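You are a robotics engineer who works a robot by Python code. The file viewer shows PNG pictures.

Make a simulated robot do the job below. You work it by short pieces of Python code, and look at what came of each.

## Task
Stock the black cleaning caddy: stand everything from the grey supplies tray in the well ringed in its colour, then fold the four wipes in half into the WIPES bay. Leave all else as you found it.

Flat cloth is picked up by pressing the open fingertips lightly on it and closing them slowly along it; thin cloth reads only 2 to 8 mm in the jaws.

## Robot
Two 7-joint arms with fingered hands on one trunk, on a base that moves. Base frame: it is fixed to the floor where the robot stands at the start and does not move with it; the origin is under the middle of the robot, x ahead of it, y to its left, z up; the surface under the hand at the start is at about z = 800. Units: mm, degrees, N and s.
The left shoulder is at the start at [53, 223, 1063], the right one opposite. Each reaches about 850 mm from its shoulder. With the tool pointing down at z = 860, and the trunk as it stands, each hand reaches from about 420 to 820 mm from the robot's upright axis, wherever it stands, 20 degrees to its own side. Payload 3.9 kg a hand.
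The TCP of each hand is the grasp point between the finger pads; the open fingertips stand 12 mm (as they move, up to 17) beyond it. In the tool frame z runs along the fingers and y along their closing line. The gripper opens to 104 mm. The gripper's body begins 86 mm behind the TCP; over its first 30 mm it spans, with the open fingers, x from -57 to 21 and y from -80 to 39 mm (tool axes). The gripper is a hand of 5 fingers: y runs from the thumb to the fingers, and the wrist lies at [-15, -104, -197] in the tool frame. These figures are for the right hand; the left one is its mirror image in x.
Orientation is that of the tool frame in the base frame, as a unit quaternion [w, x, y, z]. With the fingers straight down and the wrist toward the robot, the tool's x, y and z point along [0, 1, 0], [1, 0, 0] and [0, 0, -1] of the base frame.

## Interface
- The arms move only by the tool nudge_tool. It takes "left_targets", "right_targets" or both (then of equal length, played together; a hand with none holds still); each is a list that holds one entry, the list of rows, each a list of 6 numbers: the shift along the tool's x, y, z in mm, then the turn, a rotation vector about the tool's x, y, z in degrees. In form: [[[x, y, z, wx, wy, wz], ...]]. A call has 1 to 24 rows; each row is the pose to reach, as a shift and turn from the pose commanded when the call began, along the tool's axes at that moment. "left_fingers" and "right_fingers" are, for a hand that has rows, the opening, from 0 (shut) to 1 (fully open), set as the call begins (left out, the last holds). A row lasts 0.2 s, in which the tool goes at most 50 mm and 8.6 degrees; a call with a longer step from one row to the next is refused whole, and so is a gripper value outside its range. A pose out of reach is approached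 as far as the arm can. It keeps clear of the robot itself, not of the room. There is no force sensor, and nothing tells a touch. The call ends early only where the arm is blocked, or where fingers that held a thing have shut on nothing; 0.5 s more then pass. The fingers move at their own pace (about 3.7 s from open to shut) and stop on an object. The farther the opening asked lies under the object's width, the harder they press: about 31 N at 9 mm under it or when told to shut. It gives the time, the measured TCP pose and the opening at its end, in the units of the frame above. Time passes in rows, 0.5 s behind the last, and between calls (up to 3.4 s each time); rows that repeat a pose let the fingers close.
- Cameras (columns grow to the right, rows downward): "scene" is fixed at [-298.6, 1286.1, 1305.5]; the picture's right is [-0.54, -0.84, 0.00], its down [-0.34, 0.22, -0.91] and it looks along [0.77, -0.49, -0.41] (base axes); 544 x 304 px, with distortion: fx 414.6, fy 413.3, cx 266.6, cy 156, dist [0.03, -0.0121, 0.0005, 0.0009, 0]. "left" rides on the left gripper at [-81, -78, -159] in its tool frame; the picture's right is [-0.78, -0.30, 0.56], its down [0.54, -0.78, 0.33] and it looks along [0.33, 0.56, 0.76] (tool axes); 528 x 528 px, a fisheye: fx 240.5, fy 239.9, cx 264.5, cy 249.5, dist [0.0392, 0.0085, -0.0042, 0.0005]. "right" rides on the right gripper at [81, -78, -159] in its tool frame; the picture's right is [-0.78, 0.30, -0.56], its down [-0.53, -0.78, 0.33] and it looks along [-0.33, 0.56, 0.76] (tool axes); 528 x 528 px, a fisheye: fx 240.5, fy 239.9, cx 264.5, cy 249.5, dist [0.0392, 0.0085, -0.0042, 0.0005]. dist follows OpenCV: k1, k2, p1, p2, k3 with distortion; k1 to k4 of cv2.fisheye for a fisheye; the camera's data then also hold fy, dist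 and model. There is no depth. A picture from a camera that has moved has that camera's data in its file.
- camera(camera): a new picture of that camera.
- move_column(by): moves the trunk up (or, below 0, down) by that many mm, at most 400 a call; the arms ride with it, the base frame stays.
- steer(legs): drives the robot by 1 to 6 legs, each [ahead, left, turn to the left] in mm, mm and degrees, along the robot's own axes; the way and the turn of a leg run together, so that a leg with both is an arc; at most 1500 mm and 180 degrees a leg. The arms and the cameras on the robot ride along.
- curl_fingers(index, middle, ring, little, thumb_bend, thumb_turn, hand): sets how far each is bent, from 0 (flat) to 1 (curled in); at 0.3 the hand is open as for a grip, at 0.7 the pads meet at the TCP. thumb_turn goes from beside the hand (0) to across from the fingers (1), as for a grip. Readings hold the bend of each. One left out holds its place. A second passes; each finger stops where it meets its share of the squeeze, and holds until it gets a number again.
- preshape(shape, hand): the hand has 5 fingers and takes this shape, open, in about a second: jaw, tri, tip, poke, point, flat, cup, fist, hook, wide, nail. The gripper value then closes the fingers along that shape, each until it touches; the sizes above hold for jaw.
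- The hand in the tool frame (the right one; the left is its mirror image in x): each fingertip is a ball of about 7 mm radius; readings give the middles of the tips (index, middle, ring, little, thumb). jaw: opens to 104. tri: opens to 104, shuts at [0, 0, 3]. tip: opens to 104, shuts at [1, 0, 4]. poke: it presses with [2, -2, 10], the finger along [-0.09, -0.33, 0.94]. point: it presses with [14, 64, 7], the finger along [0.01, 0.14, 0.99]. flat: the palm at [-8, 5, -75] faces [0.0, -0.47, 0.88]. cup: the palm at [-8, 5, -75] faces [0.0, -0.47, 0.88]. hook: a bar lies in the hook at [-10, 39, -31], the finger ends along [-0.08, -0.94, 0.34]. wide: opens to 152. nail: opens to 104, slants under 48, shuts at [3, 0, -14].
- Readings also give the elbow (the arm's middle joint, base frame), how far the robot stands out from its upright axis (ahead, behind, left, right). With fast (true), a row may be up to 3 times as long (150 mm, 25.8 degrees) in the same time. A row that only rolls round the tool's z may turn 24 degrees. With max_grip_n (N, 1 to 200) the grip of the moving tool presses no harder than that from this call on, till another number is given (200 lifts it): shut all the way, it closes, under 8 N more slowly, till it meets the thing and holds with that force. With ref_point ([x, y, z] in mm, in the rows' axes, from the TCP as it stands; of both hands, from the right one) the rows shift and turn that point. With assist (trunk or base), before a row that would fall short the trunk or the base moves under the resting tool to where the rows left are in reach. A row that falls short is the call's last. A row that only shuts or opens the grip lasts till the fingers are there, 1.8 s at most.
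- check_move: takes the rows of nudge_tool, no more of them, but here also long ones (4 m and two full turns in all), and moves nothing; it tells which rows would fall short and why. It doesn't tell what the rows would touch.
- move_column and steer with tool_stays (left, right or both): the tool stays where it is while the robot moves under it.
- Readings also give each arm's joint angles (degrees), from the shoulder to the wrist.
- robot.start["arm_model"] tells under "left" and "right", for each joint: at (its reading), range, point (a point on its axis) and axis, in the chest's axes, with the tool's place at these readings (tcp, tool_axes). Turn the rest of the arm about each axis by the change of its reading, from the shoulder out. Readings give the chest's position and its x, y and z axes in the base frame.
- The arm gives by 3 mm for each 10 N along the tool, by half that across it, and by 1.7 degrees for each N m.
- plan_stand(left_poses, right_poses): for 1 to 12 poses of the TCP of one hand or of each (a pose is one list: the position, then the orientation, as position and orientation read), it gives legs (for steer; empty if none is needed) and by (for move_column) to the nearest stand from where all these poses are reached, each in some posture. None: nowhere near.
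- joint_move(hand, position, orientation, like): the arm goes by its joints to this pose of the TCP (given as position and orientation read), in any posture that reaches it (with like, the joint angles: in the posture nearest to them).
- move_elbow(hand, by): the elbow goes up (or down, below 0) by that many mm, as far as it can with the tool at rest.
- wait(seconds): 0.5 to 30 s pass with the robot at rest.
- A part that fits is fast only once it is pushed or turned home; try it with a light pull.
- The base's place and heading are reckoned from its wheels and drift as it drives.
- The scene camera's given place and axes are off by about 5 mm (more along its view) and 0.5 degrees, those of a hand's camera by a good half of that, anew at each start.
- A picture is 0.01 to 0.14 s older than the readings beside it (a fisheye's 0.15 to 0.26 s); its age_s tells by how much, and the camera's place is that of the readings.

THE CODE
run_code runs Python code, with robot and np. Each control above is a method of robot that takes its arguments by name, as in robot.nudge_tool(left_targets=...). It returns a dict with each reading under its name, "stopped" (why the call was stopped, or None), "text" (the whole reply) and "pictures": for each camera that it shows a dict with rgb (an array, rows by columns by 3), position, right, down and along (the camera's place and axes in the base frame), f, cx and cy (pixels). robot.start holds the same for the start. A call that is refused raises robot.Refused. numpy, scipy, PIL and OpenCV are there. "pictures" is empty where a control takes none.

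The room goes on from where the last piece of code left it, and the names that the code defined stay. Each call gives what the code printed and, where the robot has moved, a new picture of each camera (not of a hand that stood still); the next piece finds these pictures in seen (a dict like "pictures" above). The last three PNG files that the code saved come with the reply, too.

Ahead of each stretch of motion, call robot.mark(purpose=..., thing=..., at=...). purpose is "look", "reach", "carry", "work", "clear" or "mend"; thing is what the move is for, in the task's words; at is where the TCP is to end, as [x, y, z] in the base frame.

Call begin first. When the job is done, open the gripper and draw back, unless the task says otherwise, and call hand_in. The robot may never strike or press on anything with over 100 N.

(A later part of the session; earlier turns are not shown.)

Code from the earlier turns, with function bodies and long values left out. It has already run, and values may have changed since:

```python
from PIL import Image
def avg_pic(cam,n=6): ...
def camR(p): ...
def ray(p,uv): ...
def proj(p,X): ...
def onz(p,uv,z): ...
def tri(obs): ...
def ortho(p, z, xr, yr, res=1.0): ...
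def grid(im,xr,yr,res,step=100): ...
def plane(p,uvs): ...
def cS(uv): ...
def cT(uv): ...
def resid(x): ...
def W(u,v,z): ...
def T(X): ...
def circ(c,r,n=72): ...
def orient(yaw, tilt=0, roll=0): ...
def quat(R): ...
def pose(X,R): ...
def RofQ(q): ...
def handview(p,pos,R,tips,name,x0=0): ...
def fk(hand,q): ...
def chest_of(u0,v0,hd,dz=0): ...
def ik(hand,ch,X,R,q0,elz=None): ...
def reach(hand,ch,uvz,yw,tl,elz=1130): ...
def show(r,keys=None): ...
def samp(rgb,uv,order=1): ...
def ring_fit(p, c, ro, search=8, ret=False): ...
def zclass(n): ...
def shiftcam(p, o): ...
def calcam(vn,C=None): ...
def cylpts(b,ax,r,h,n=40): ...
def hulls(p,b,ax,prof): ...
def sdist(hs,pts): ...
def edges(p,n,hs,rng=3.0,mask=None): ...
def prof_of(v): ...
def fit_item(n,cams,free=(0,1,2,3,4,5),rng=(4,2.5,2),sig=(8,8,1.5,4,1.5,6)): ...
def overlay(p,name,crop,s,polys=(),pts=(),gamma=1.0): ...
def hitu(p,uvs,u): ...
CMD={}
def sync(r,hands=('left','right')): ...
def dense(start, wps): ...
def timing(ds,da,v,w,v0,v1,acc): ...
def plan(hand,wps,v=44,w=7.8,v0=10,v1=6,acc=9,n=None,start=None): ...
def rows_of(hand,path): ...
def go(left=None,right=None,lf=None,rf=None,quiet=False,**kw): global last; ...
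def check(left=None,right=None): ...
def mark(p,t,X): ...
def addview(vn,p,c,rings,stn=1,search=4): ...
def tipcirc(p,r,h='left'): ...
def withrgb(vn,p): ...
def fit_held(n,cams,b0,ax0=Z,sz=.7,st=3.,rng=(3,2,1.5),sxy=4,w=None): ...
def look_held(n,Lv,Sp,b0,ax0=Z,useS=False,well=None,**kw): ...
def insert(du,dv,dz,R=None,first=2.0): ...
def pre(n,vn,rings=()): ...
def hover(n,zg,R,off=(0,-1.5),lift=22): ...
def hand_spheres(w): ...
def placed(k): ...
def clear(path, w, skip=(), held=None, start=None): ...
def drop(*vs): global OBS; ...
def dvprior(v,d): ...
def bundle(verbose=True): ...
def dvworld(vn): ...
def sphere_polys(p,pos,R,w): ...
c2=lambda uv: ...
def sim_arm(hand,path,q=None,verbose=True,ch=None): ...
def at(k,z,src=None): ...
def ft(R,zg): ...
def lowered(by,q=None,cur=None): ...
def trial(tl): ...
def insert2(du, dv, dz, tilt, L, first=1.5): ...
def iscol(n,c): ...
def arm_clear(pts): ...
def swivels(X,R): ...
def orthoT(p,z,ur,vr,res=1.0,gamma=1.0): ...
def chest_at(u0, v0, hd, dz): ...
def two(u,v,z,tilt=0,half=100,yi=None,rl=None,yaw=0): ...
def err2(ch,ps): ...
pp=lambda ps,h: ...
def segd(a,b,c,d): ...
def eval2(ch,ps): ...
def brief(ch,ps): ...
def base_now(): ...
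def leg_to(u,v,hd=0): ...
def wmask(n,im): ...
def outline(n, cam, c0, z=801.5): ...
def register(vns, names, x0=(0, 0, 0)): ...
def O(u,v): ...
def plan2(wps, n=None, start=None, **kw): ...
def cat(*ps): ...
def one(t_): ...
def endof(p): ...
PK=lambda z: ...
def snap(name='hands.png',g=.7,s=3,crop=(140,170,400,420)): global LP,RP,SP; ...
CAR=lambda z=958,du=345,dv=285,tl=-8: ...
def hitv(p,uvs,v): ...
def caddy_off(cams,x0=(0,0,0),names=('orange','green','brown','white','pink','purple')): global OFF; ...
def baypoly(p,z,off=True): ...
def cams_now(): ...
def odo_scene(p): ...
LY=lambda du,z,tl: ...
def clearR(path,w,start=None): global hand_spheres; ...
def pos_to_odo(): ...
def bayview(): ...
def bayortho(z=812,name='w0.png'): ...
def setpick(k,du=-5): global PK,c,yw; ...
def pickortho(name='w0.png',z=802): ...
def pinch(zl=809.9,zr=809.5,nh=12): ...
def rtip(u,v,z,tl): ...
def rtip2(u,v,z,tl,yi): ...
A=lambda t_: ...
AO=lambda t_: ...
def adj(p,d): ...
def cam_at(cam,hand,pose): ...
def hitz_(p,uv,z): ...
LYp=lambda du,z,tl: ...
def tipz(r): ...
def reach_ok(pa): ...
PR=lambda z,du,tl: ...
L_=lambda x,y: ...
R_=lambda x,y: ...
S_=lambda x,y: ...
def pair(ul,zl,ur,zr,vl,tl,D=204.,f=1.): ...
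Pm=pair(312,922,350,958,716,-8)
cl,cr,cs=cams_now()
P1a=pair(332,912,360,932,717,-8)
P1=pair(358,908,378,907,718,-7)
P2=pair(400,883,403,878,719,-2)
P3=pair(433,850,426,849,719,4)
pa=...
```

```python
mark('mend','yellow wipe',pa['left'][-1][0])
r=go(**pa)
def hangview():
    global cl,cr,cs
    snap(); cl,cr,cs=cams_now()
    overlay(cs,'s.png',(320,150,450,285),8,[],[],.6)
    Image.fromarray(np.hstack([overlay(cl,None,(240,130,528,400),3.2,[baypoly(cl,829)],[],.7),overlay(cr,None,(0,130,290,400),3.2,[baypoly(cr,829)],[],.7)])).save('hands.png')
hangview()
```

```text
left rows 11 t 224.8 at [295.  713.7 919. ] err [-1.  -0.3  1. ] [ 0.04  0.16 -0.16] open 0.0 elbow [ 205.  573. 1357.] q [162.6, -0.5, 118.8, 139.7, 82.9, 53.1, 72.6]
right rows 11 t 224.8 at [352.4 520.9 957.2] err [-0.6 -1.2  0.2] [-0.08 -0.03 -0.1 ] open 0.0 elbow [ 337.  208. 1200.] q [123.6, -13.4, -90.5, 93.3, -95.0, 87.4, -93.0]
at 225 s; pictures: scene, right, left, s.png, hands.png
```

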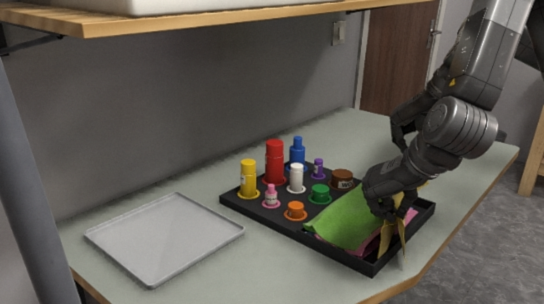

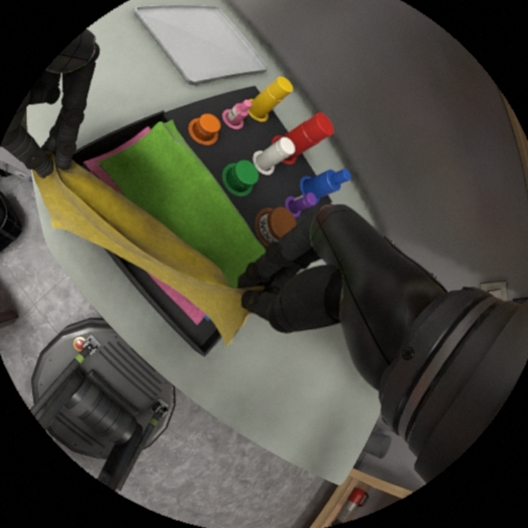

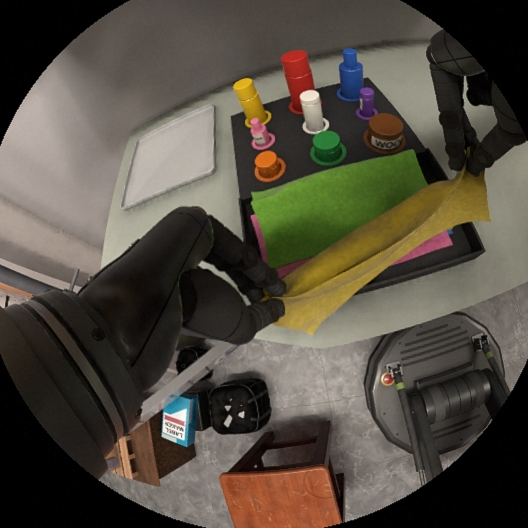

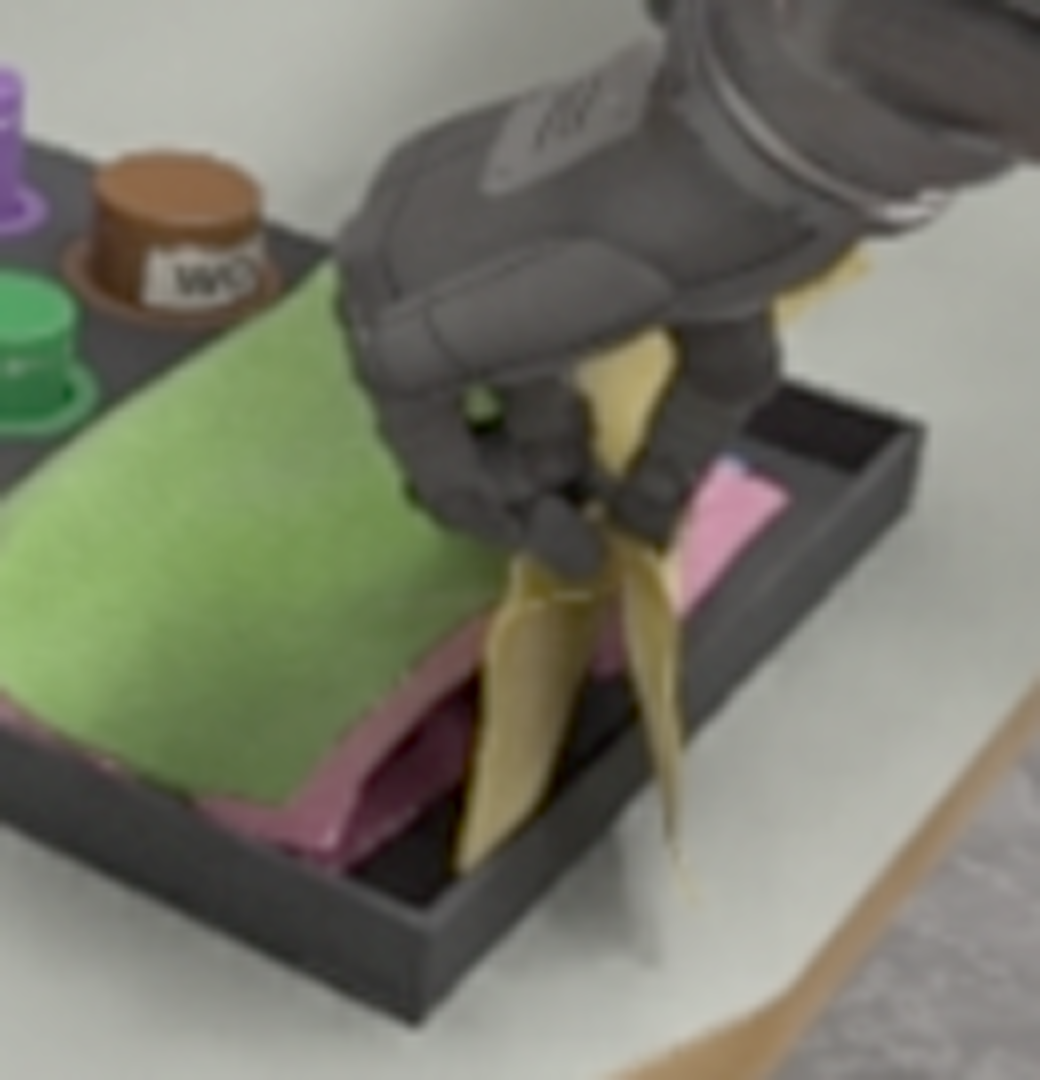

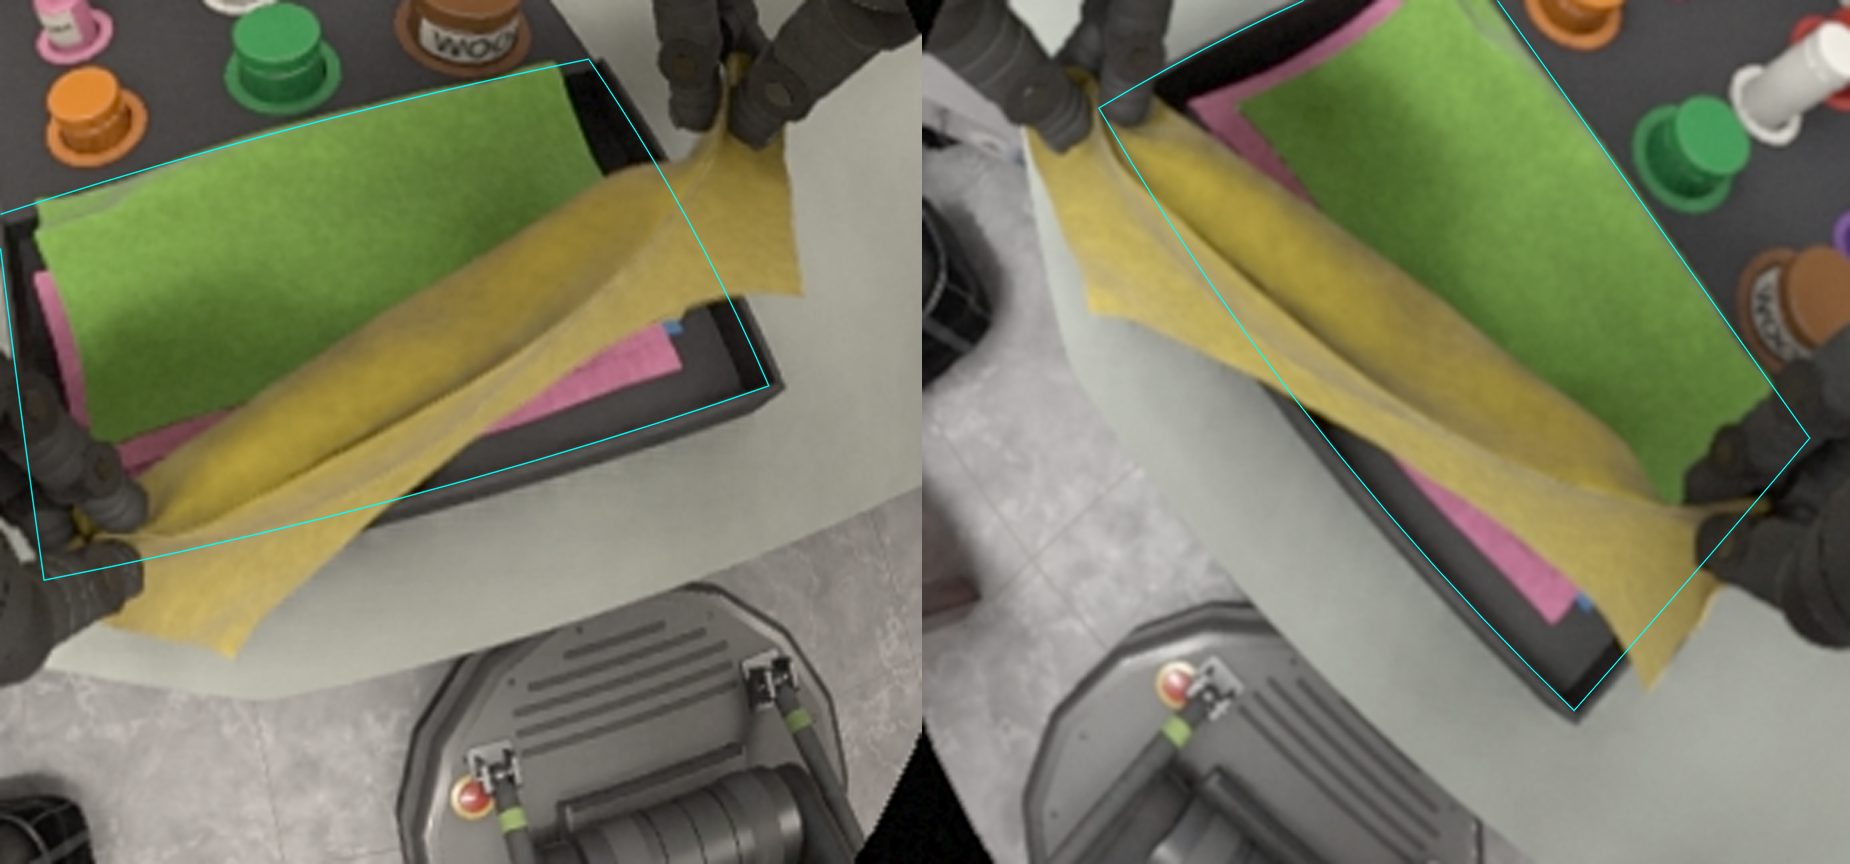

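```python
so=odo_scene(cs)
S_=lambda x,y:np.array([[320+x/8-.5,150+y/8-.5]]); L_=lambda x,y:np.array([[240+x/3.2-.5,130+y/3.2-.5]]); R_=lambda x,y:np.array([[(x-922)/3.2-.5,130+y/3.2-.5]])
for n,ob in (('near-left',[(so,S_(696,908)),(cl,L_(233,658)),(cr,R_(1092,312))]),('near-right',[(so,S_(872,265)),(cl,L_(802,296)),(cr,R_(1646,690))])):
    X,res=tri(ob); print(n,T(X).round(1),np.round(res,1))
print('far-right',[hitz_(cl,L_(683,318),z).round(0).tolist() for z in (822,828,834)])
print('far-left',[hitv(so,S_(460,876),v).round(0).tolist() for v in(725,735,745)])
```

```text
near-left [259.6 694.4 816.2] [0.4 1.1 0.9]
near-right [318.7 473.  877.6] [0.6 1.  0.7]
far-right [[[341.0, 486.0, 822.0]], [[339.0, 490.0, 828.0]], [[337.0, 494.0, 834.0]]]
far-left [[[303.0, 725.0, 819.0]], [[299.0, 735.0, 827.0]], [[295.0, 745.0, 835.0]]]
at 225 s; pictures: none, as the robot has not moved
```

```python
pa=plan2([(pair(300,905,355,943,714,-8),8),(pair(311,894,361,928,714,-8),10),(pair(326,885,368,912,715,-7),10),(pair(344,876,377,896,716,-6),12),(pair(366,866,389,878,717,-3),12),(pair(394,856,404,860,719,1),12),(pair(424,850,418,849,720,4),0)],v=16,v0=9,v1=4,acc=5)
print([(T(a[0]).round(0).tolist(),T(b[0]).round(0).tolist(),round(float(np.linalg.norm(a[0]-b[0])),1)) for a,b in zip(pa['left'],pa['right'])])
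if reach_ok(pa):
    mark('work','yellow wipe, folded into the WIPES bay',pa['left'][-1][0])
    r=go(**pa); bayview(); bayortho(822)
```

```text
[([300.0, 714.0, 908.0], [354.0, 522.0, 948.0], 204.1), ([309.0, 714.0, 896.0], [358.0, 520.0, 936.0], 203.7), ([322.0, 715.0, 887.0], [363.0, 519.0, 923.0], 203.6), ([336.0, 716.0, 880.0], [369.0, 517.0, 911.0], 203.5), ([350.0, 716.0, 874.0], [375.0, 516.0, 899.0], 203.5), ([364.0, 717.0, 867.0], [382.0, 515.0, 888.0], 203.6), ([378.0, 718.0, 862.0], [390.0, 515.0, 877.0], 203.9), ([393.0, 719.0, 857.0], [399.0, 515.0, 866.0], 204.1), ([407.0, 719.0, 853.0], [407.0, 515.0, 858.0], 204.0), ([418.0, 720.0, 851.0], [414.0, 516.0, 852.0], 204.0), ([424.0, 720.0, 850.0], [418.0, 516.0, 849.0], 204.0)]
every row is in reach
left fingertips at
left rows 11 t 227.8 at [424.8 719.5 850.3] err [ 0.8 -0.5  0.3] [ 0.26 -0.    0.18] open 0.0 elbow [ 289.  587. 1292.] q [145.1, 2.4, 137.0, 126.4, 112.8, 53.8, 44.7]
right rows 11 t 227.8 at [417.9 515.4 848.9] err [-0.1 -0.7 -0.1] [ 0.08  0.02 -0.21] open 0.0 elbow [ 372.  190. 1060.] q [97.9, -10.0, -94.4, 98.0, -131.8, 94.6, -72.0]
at 228 s; pictures: scene, right, left, hands.png, s.png, w0.png
```

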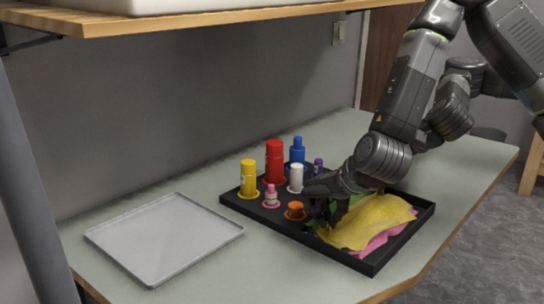

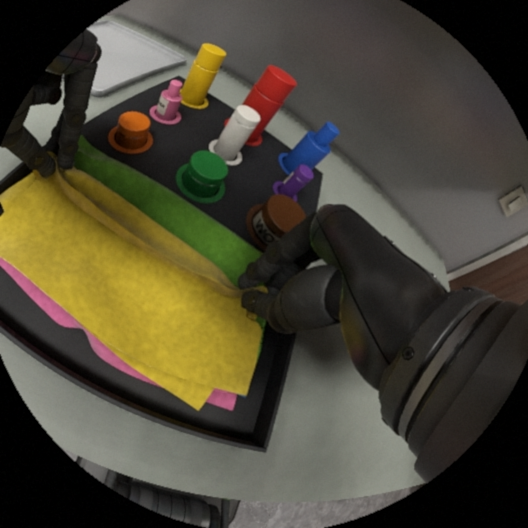

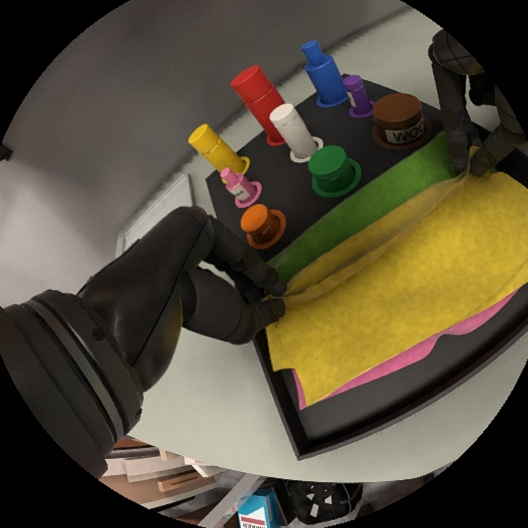

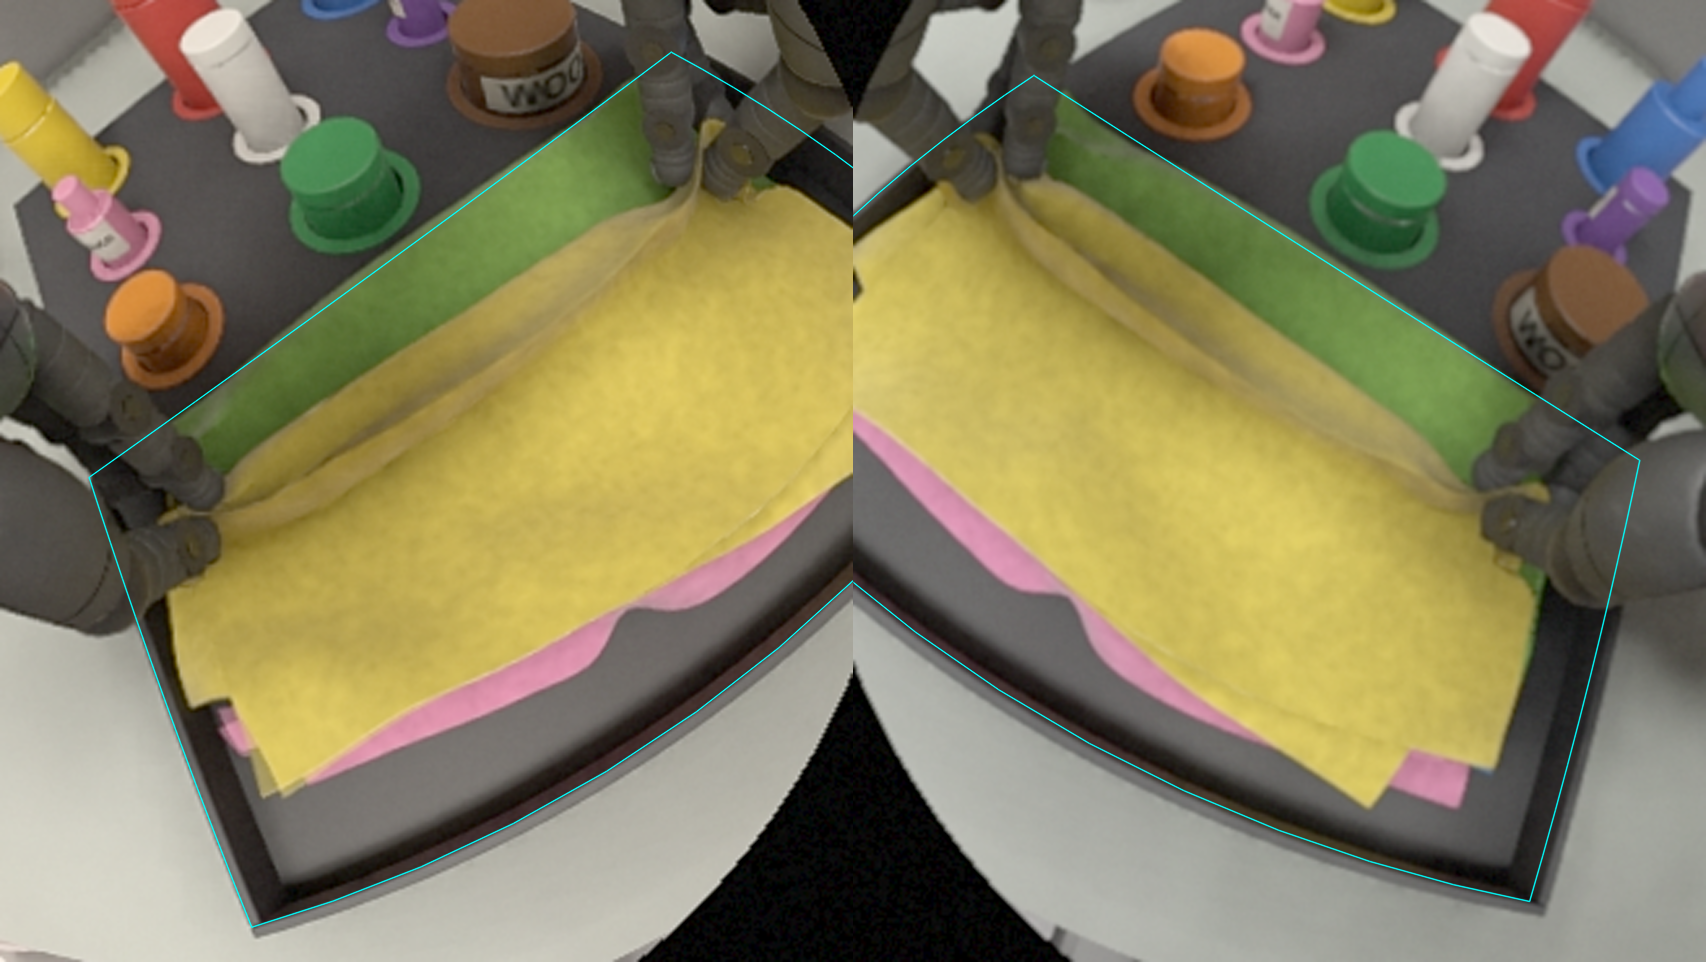

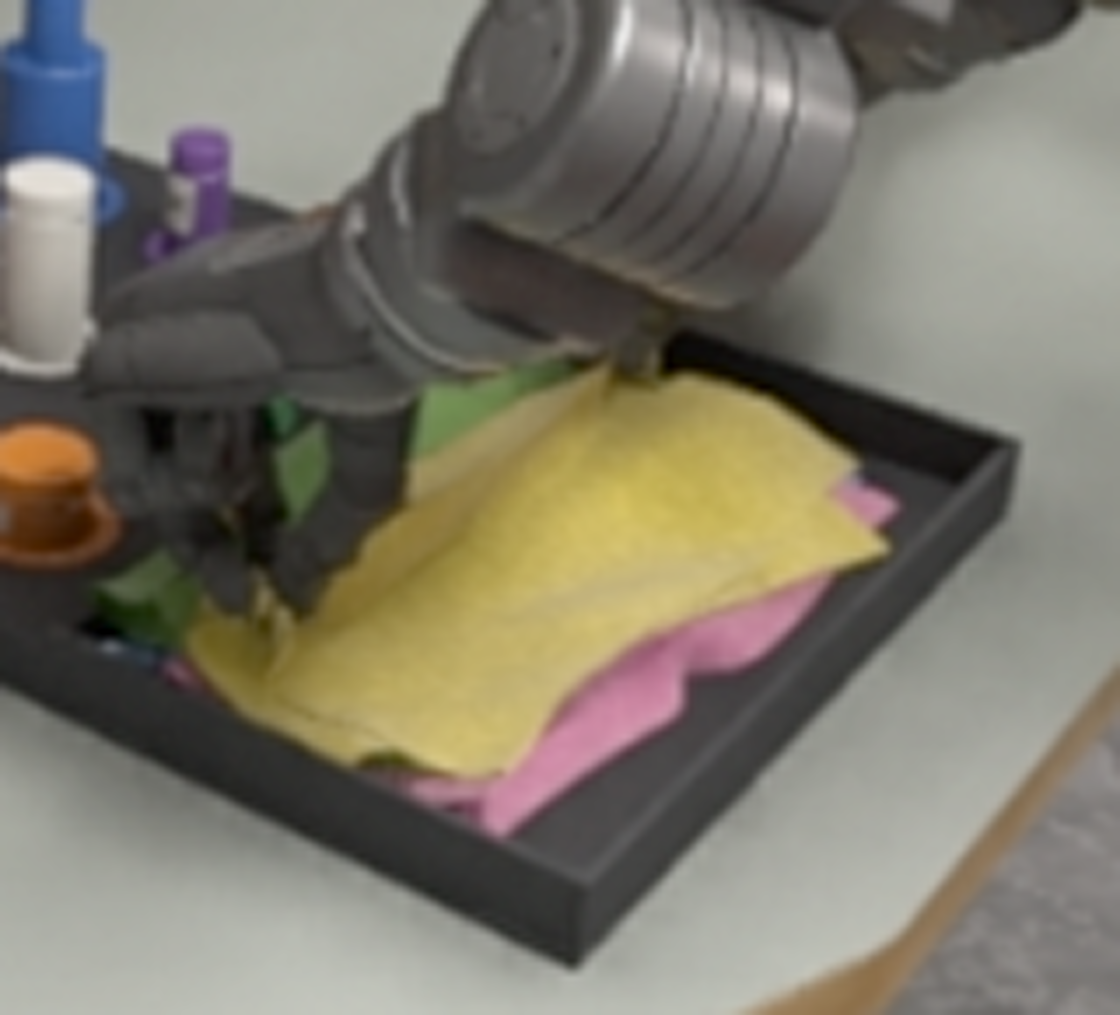

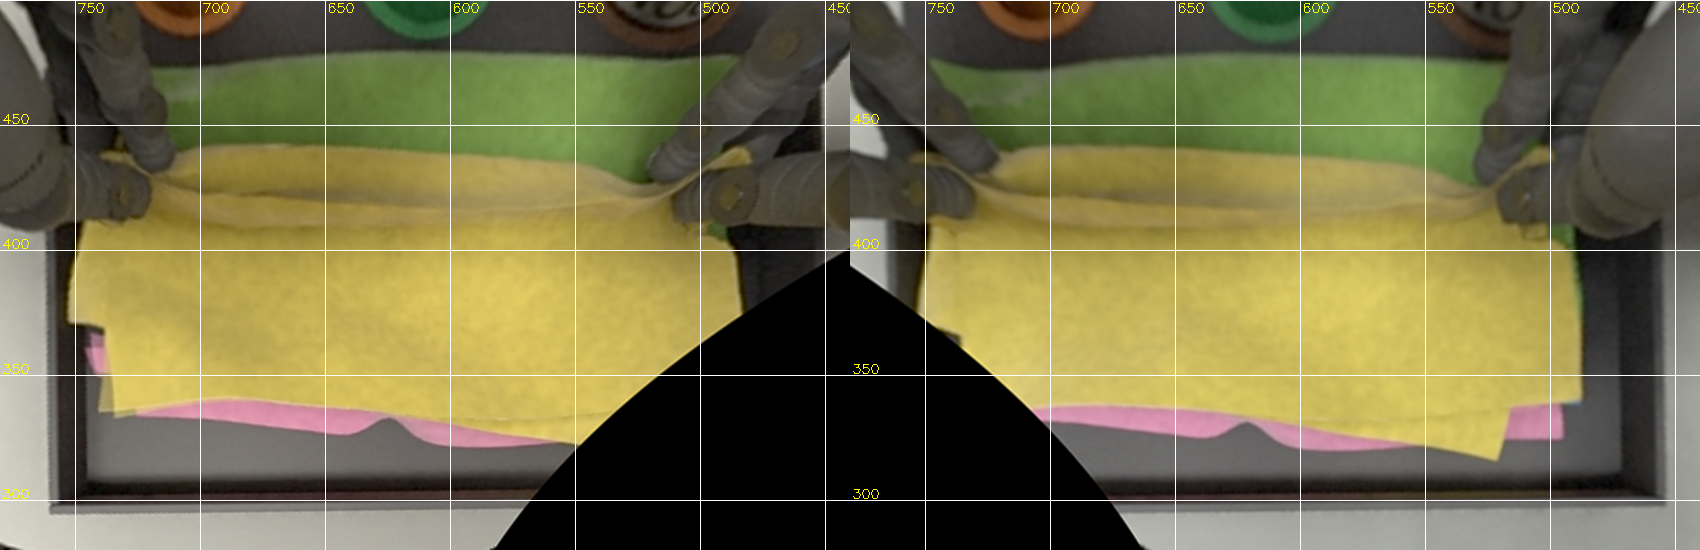

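```python
bayview(); cl,cr,cs=cams_now()
Image.fromarray(np.hstack([overlay(cl,None,(240,270,400,440),5.5,[],[],.6),overlay(cr,None,(0,140,160,310),5.5,[],[],.6)])).save('hands.png')
overlay(cs,'s.png',(295,200,395,270),12,[],[],.6);
```

```text
at 228 s; pictures: hands.png, s.png
```

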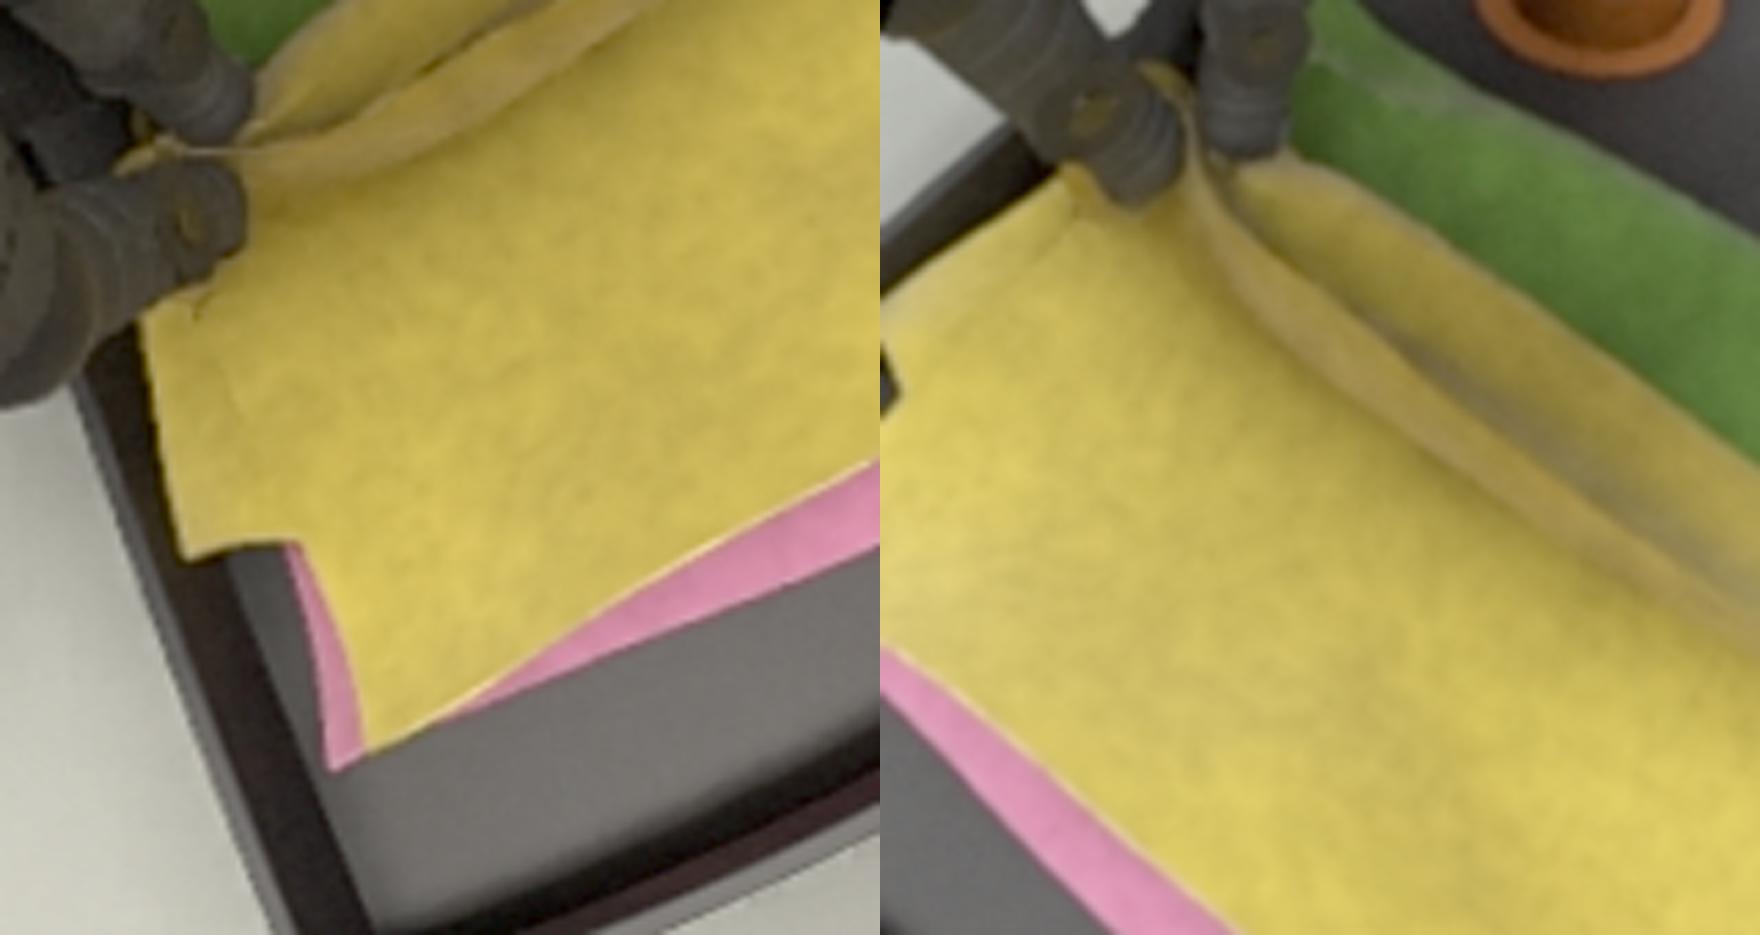

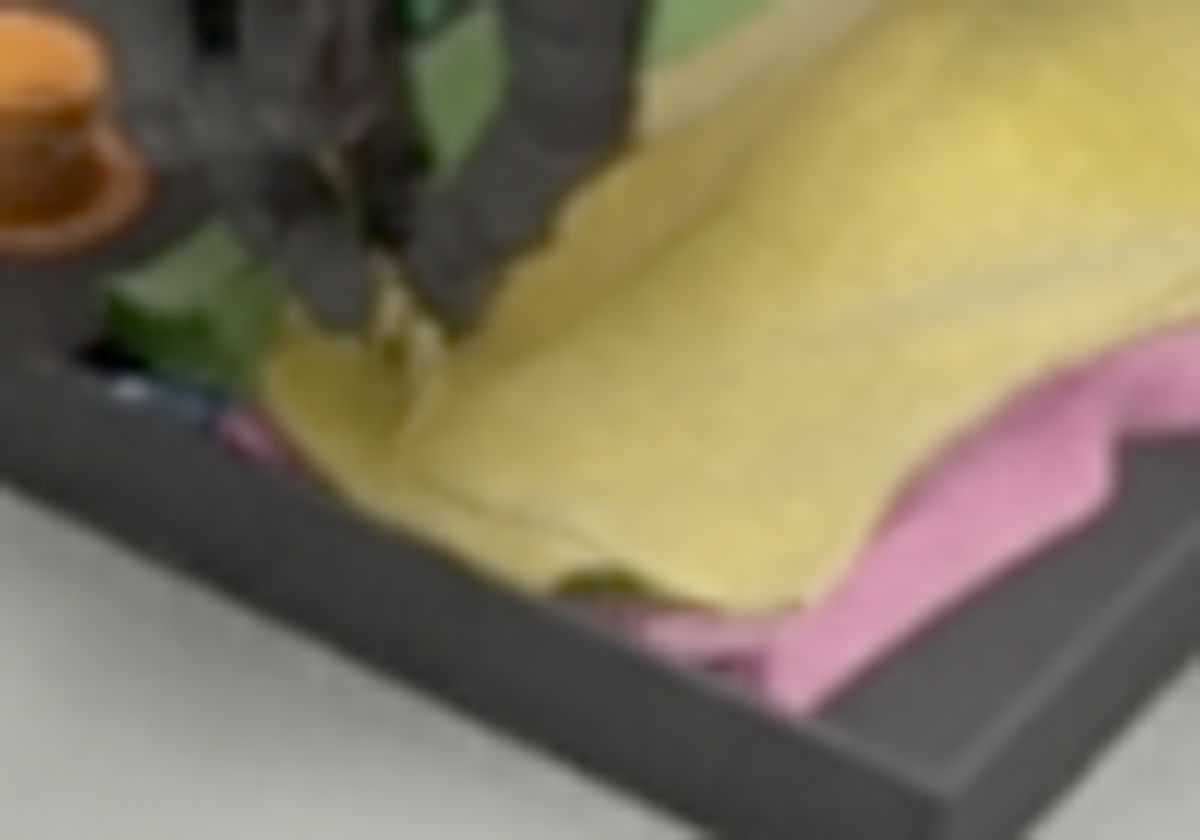

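```python
pa=plan2([(pair(398,888,396,888,720,-2),25),(pair(366,945,366,945,720,-4),25),(pair(362,980,362,980,720,-4),0)],v=26,v0=9,v1=6,acc=6)
print(len(pa['left']))
if reach_ok(pa):
    bx,bh=base_now(); mark('mend','yellow wipe',pa['left'][-1][0]+W(8,12,0)-W(bx[0],bx[1],0))
    r=go(**pa); hangview(); overlay(cs,'s.png',(290,110,450,285),6,[],[],.7)
```

```text
8
every row is in reach
left fingertips at
left rows 8 t 230.3 at [362.3 719.7 980.3] err [ 0.3 -0.3  0.3] [ 0.1  -0.17 -0.01] open 0.0 elbow [ 170.  536. 1372.] q [169.7, -6.6, 128.4, 127.8, 70.8, 48.9, 80.6]
right rows 8 t 230.3 at [362.1 515.7 980. ] err [ 0.1 -0.3  0. ] [-0.08 -0.09 -0.16] open 0.0 elbow [ 342.  186. 1202.] q [123.4, -9.4, -87.5, 98.3, -99.0, 90.2, -72.7]
at 231 s; pictures: scene, right, left, hands.png, s.png
```

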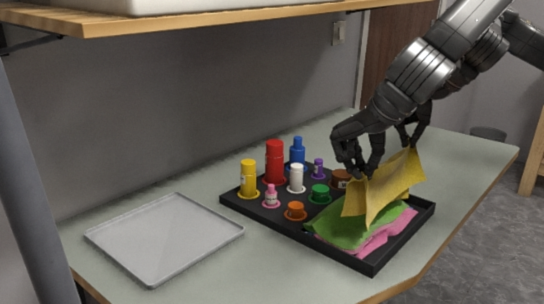

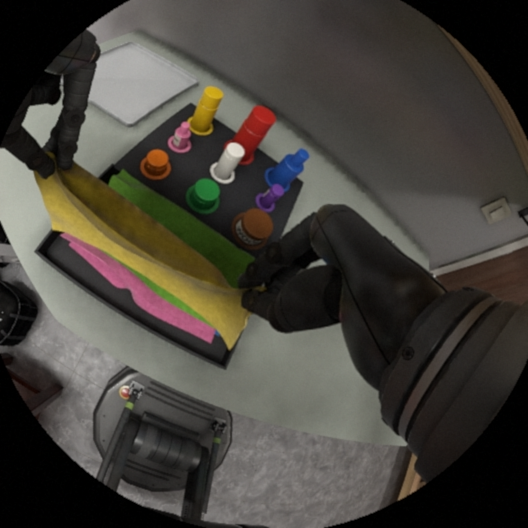

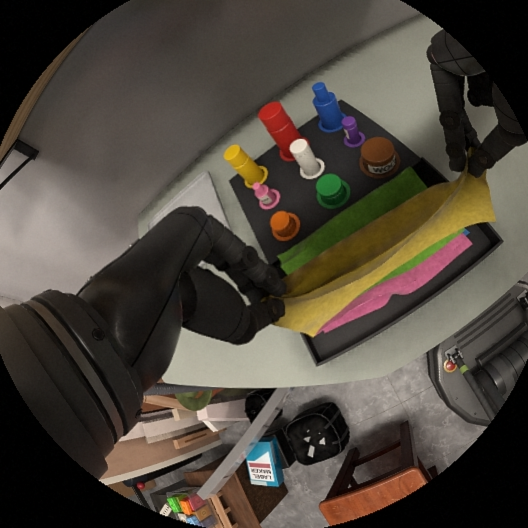

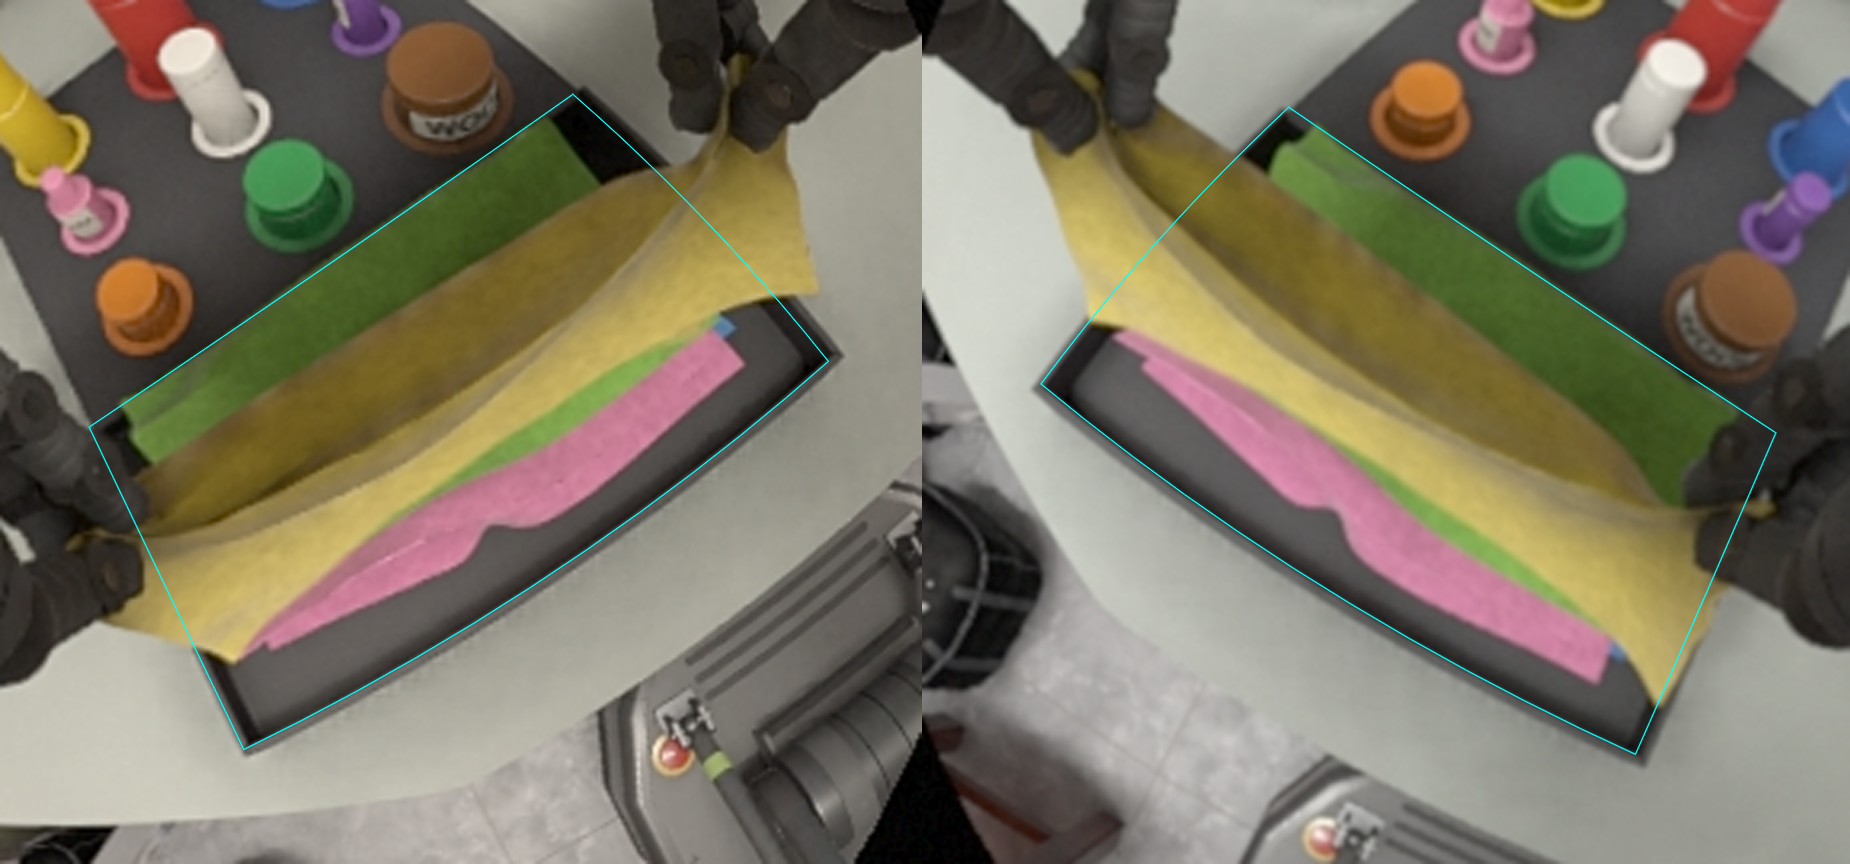

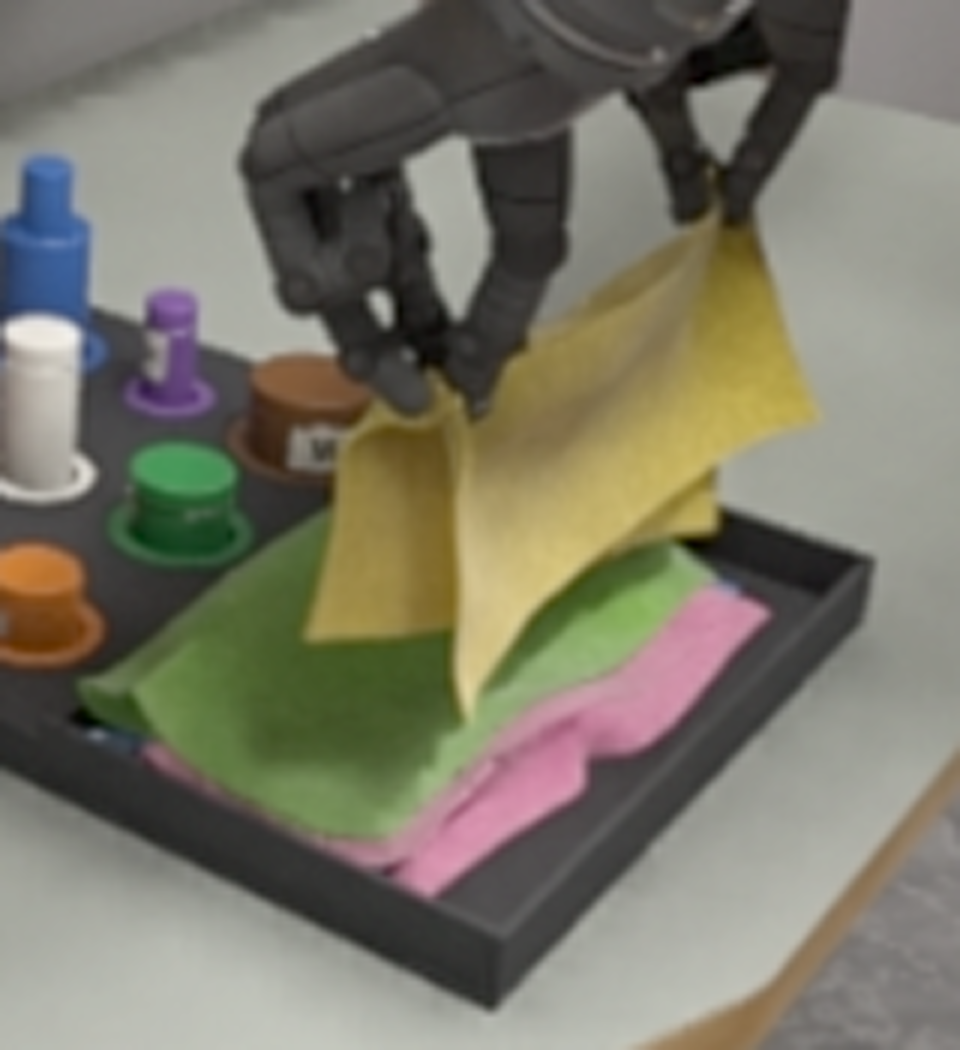

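```python
lg=leg_to(10,8); print(lg)
r=robot.steer(legs=[lg]); last=r; sync(last); print(r['stopped'],base_now(),{k:T(CMD[k][0]).round(1) for k in CMD})
snap(); cl,cr,cs=cams_now(); caddy_off([cl,cr],x0=(-2,-8,0)); pos_to_odo()
overlay(cs,'s.png',(360,70,500,210),7,[],[],.7);
```

```text
[9.6, -328.0, 0.0]
None (array([12.30979886,  5.96312435]), np.float64(0.09999999999999787)) {'left': array([371.8, 389.7, 979.5]), 'right': array([372. , 186.1, 979.3])}
caddy [-4.42 -6.75 -0.28] n 77 med 0.24 bay centre [385.1 602.6]
at 234 s; pictures: scene, right, left, hands.png, s.png
```

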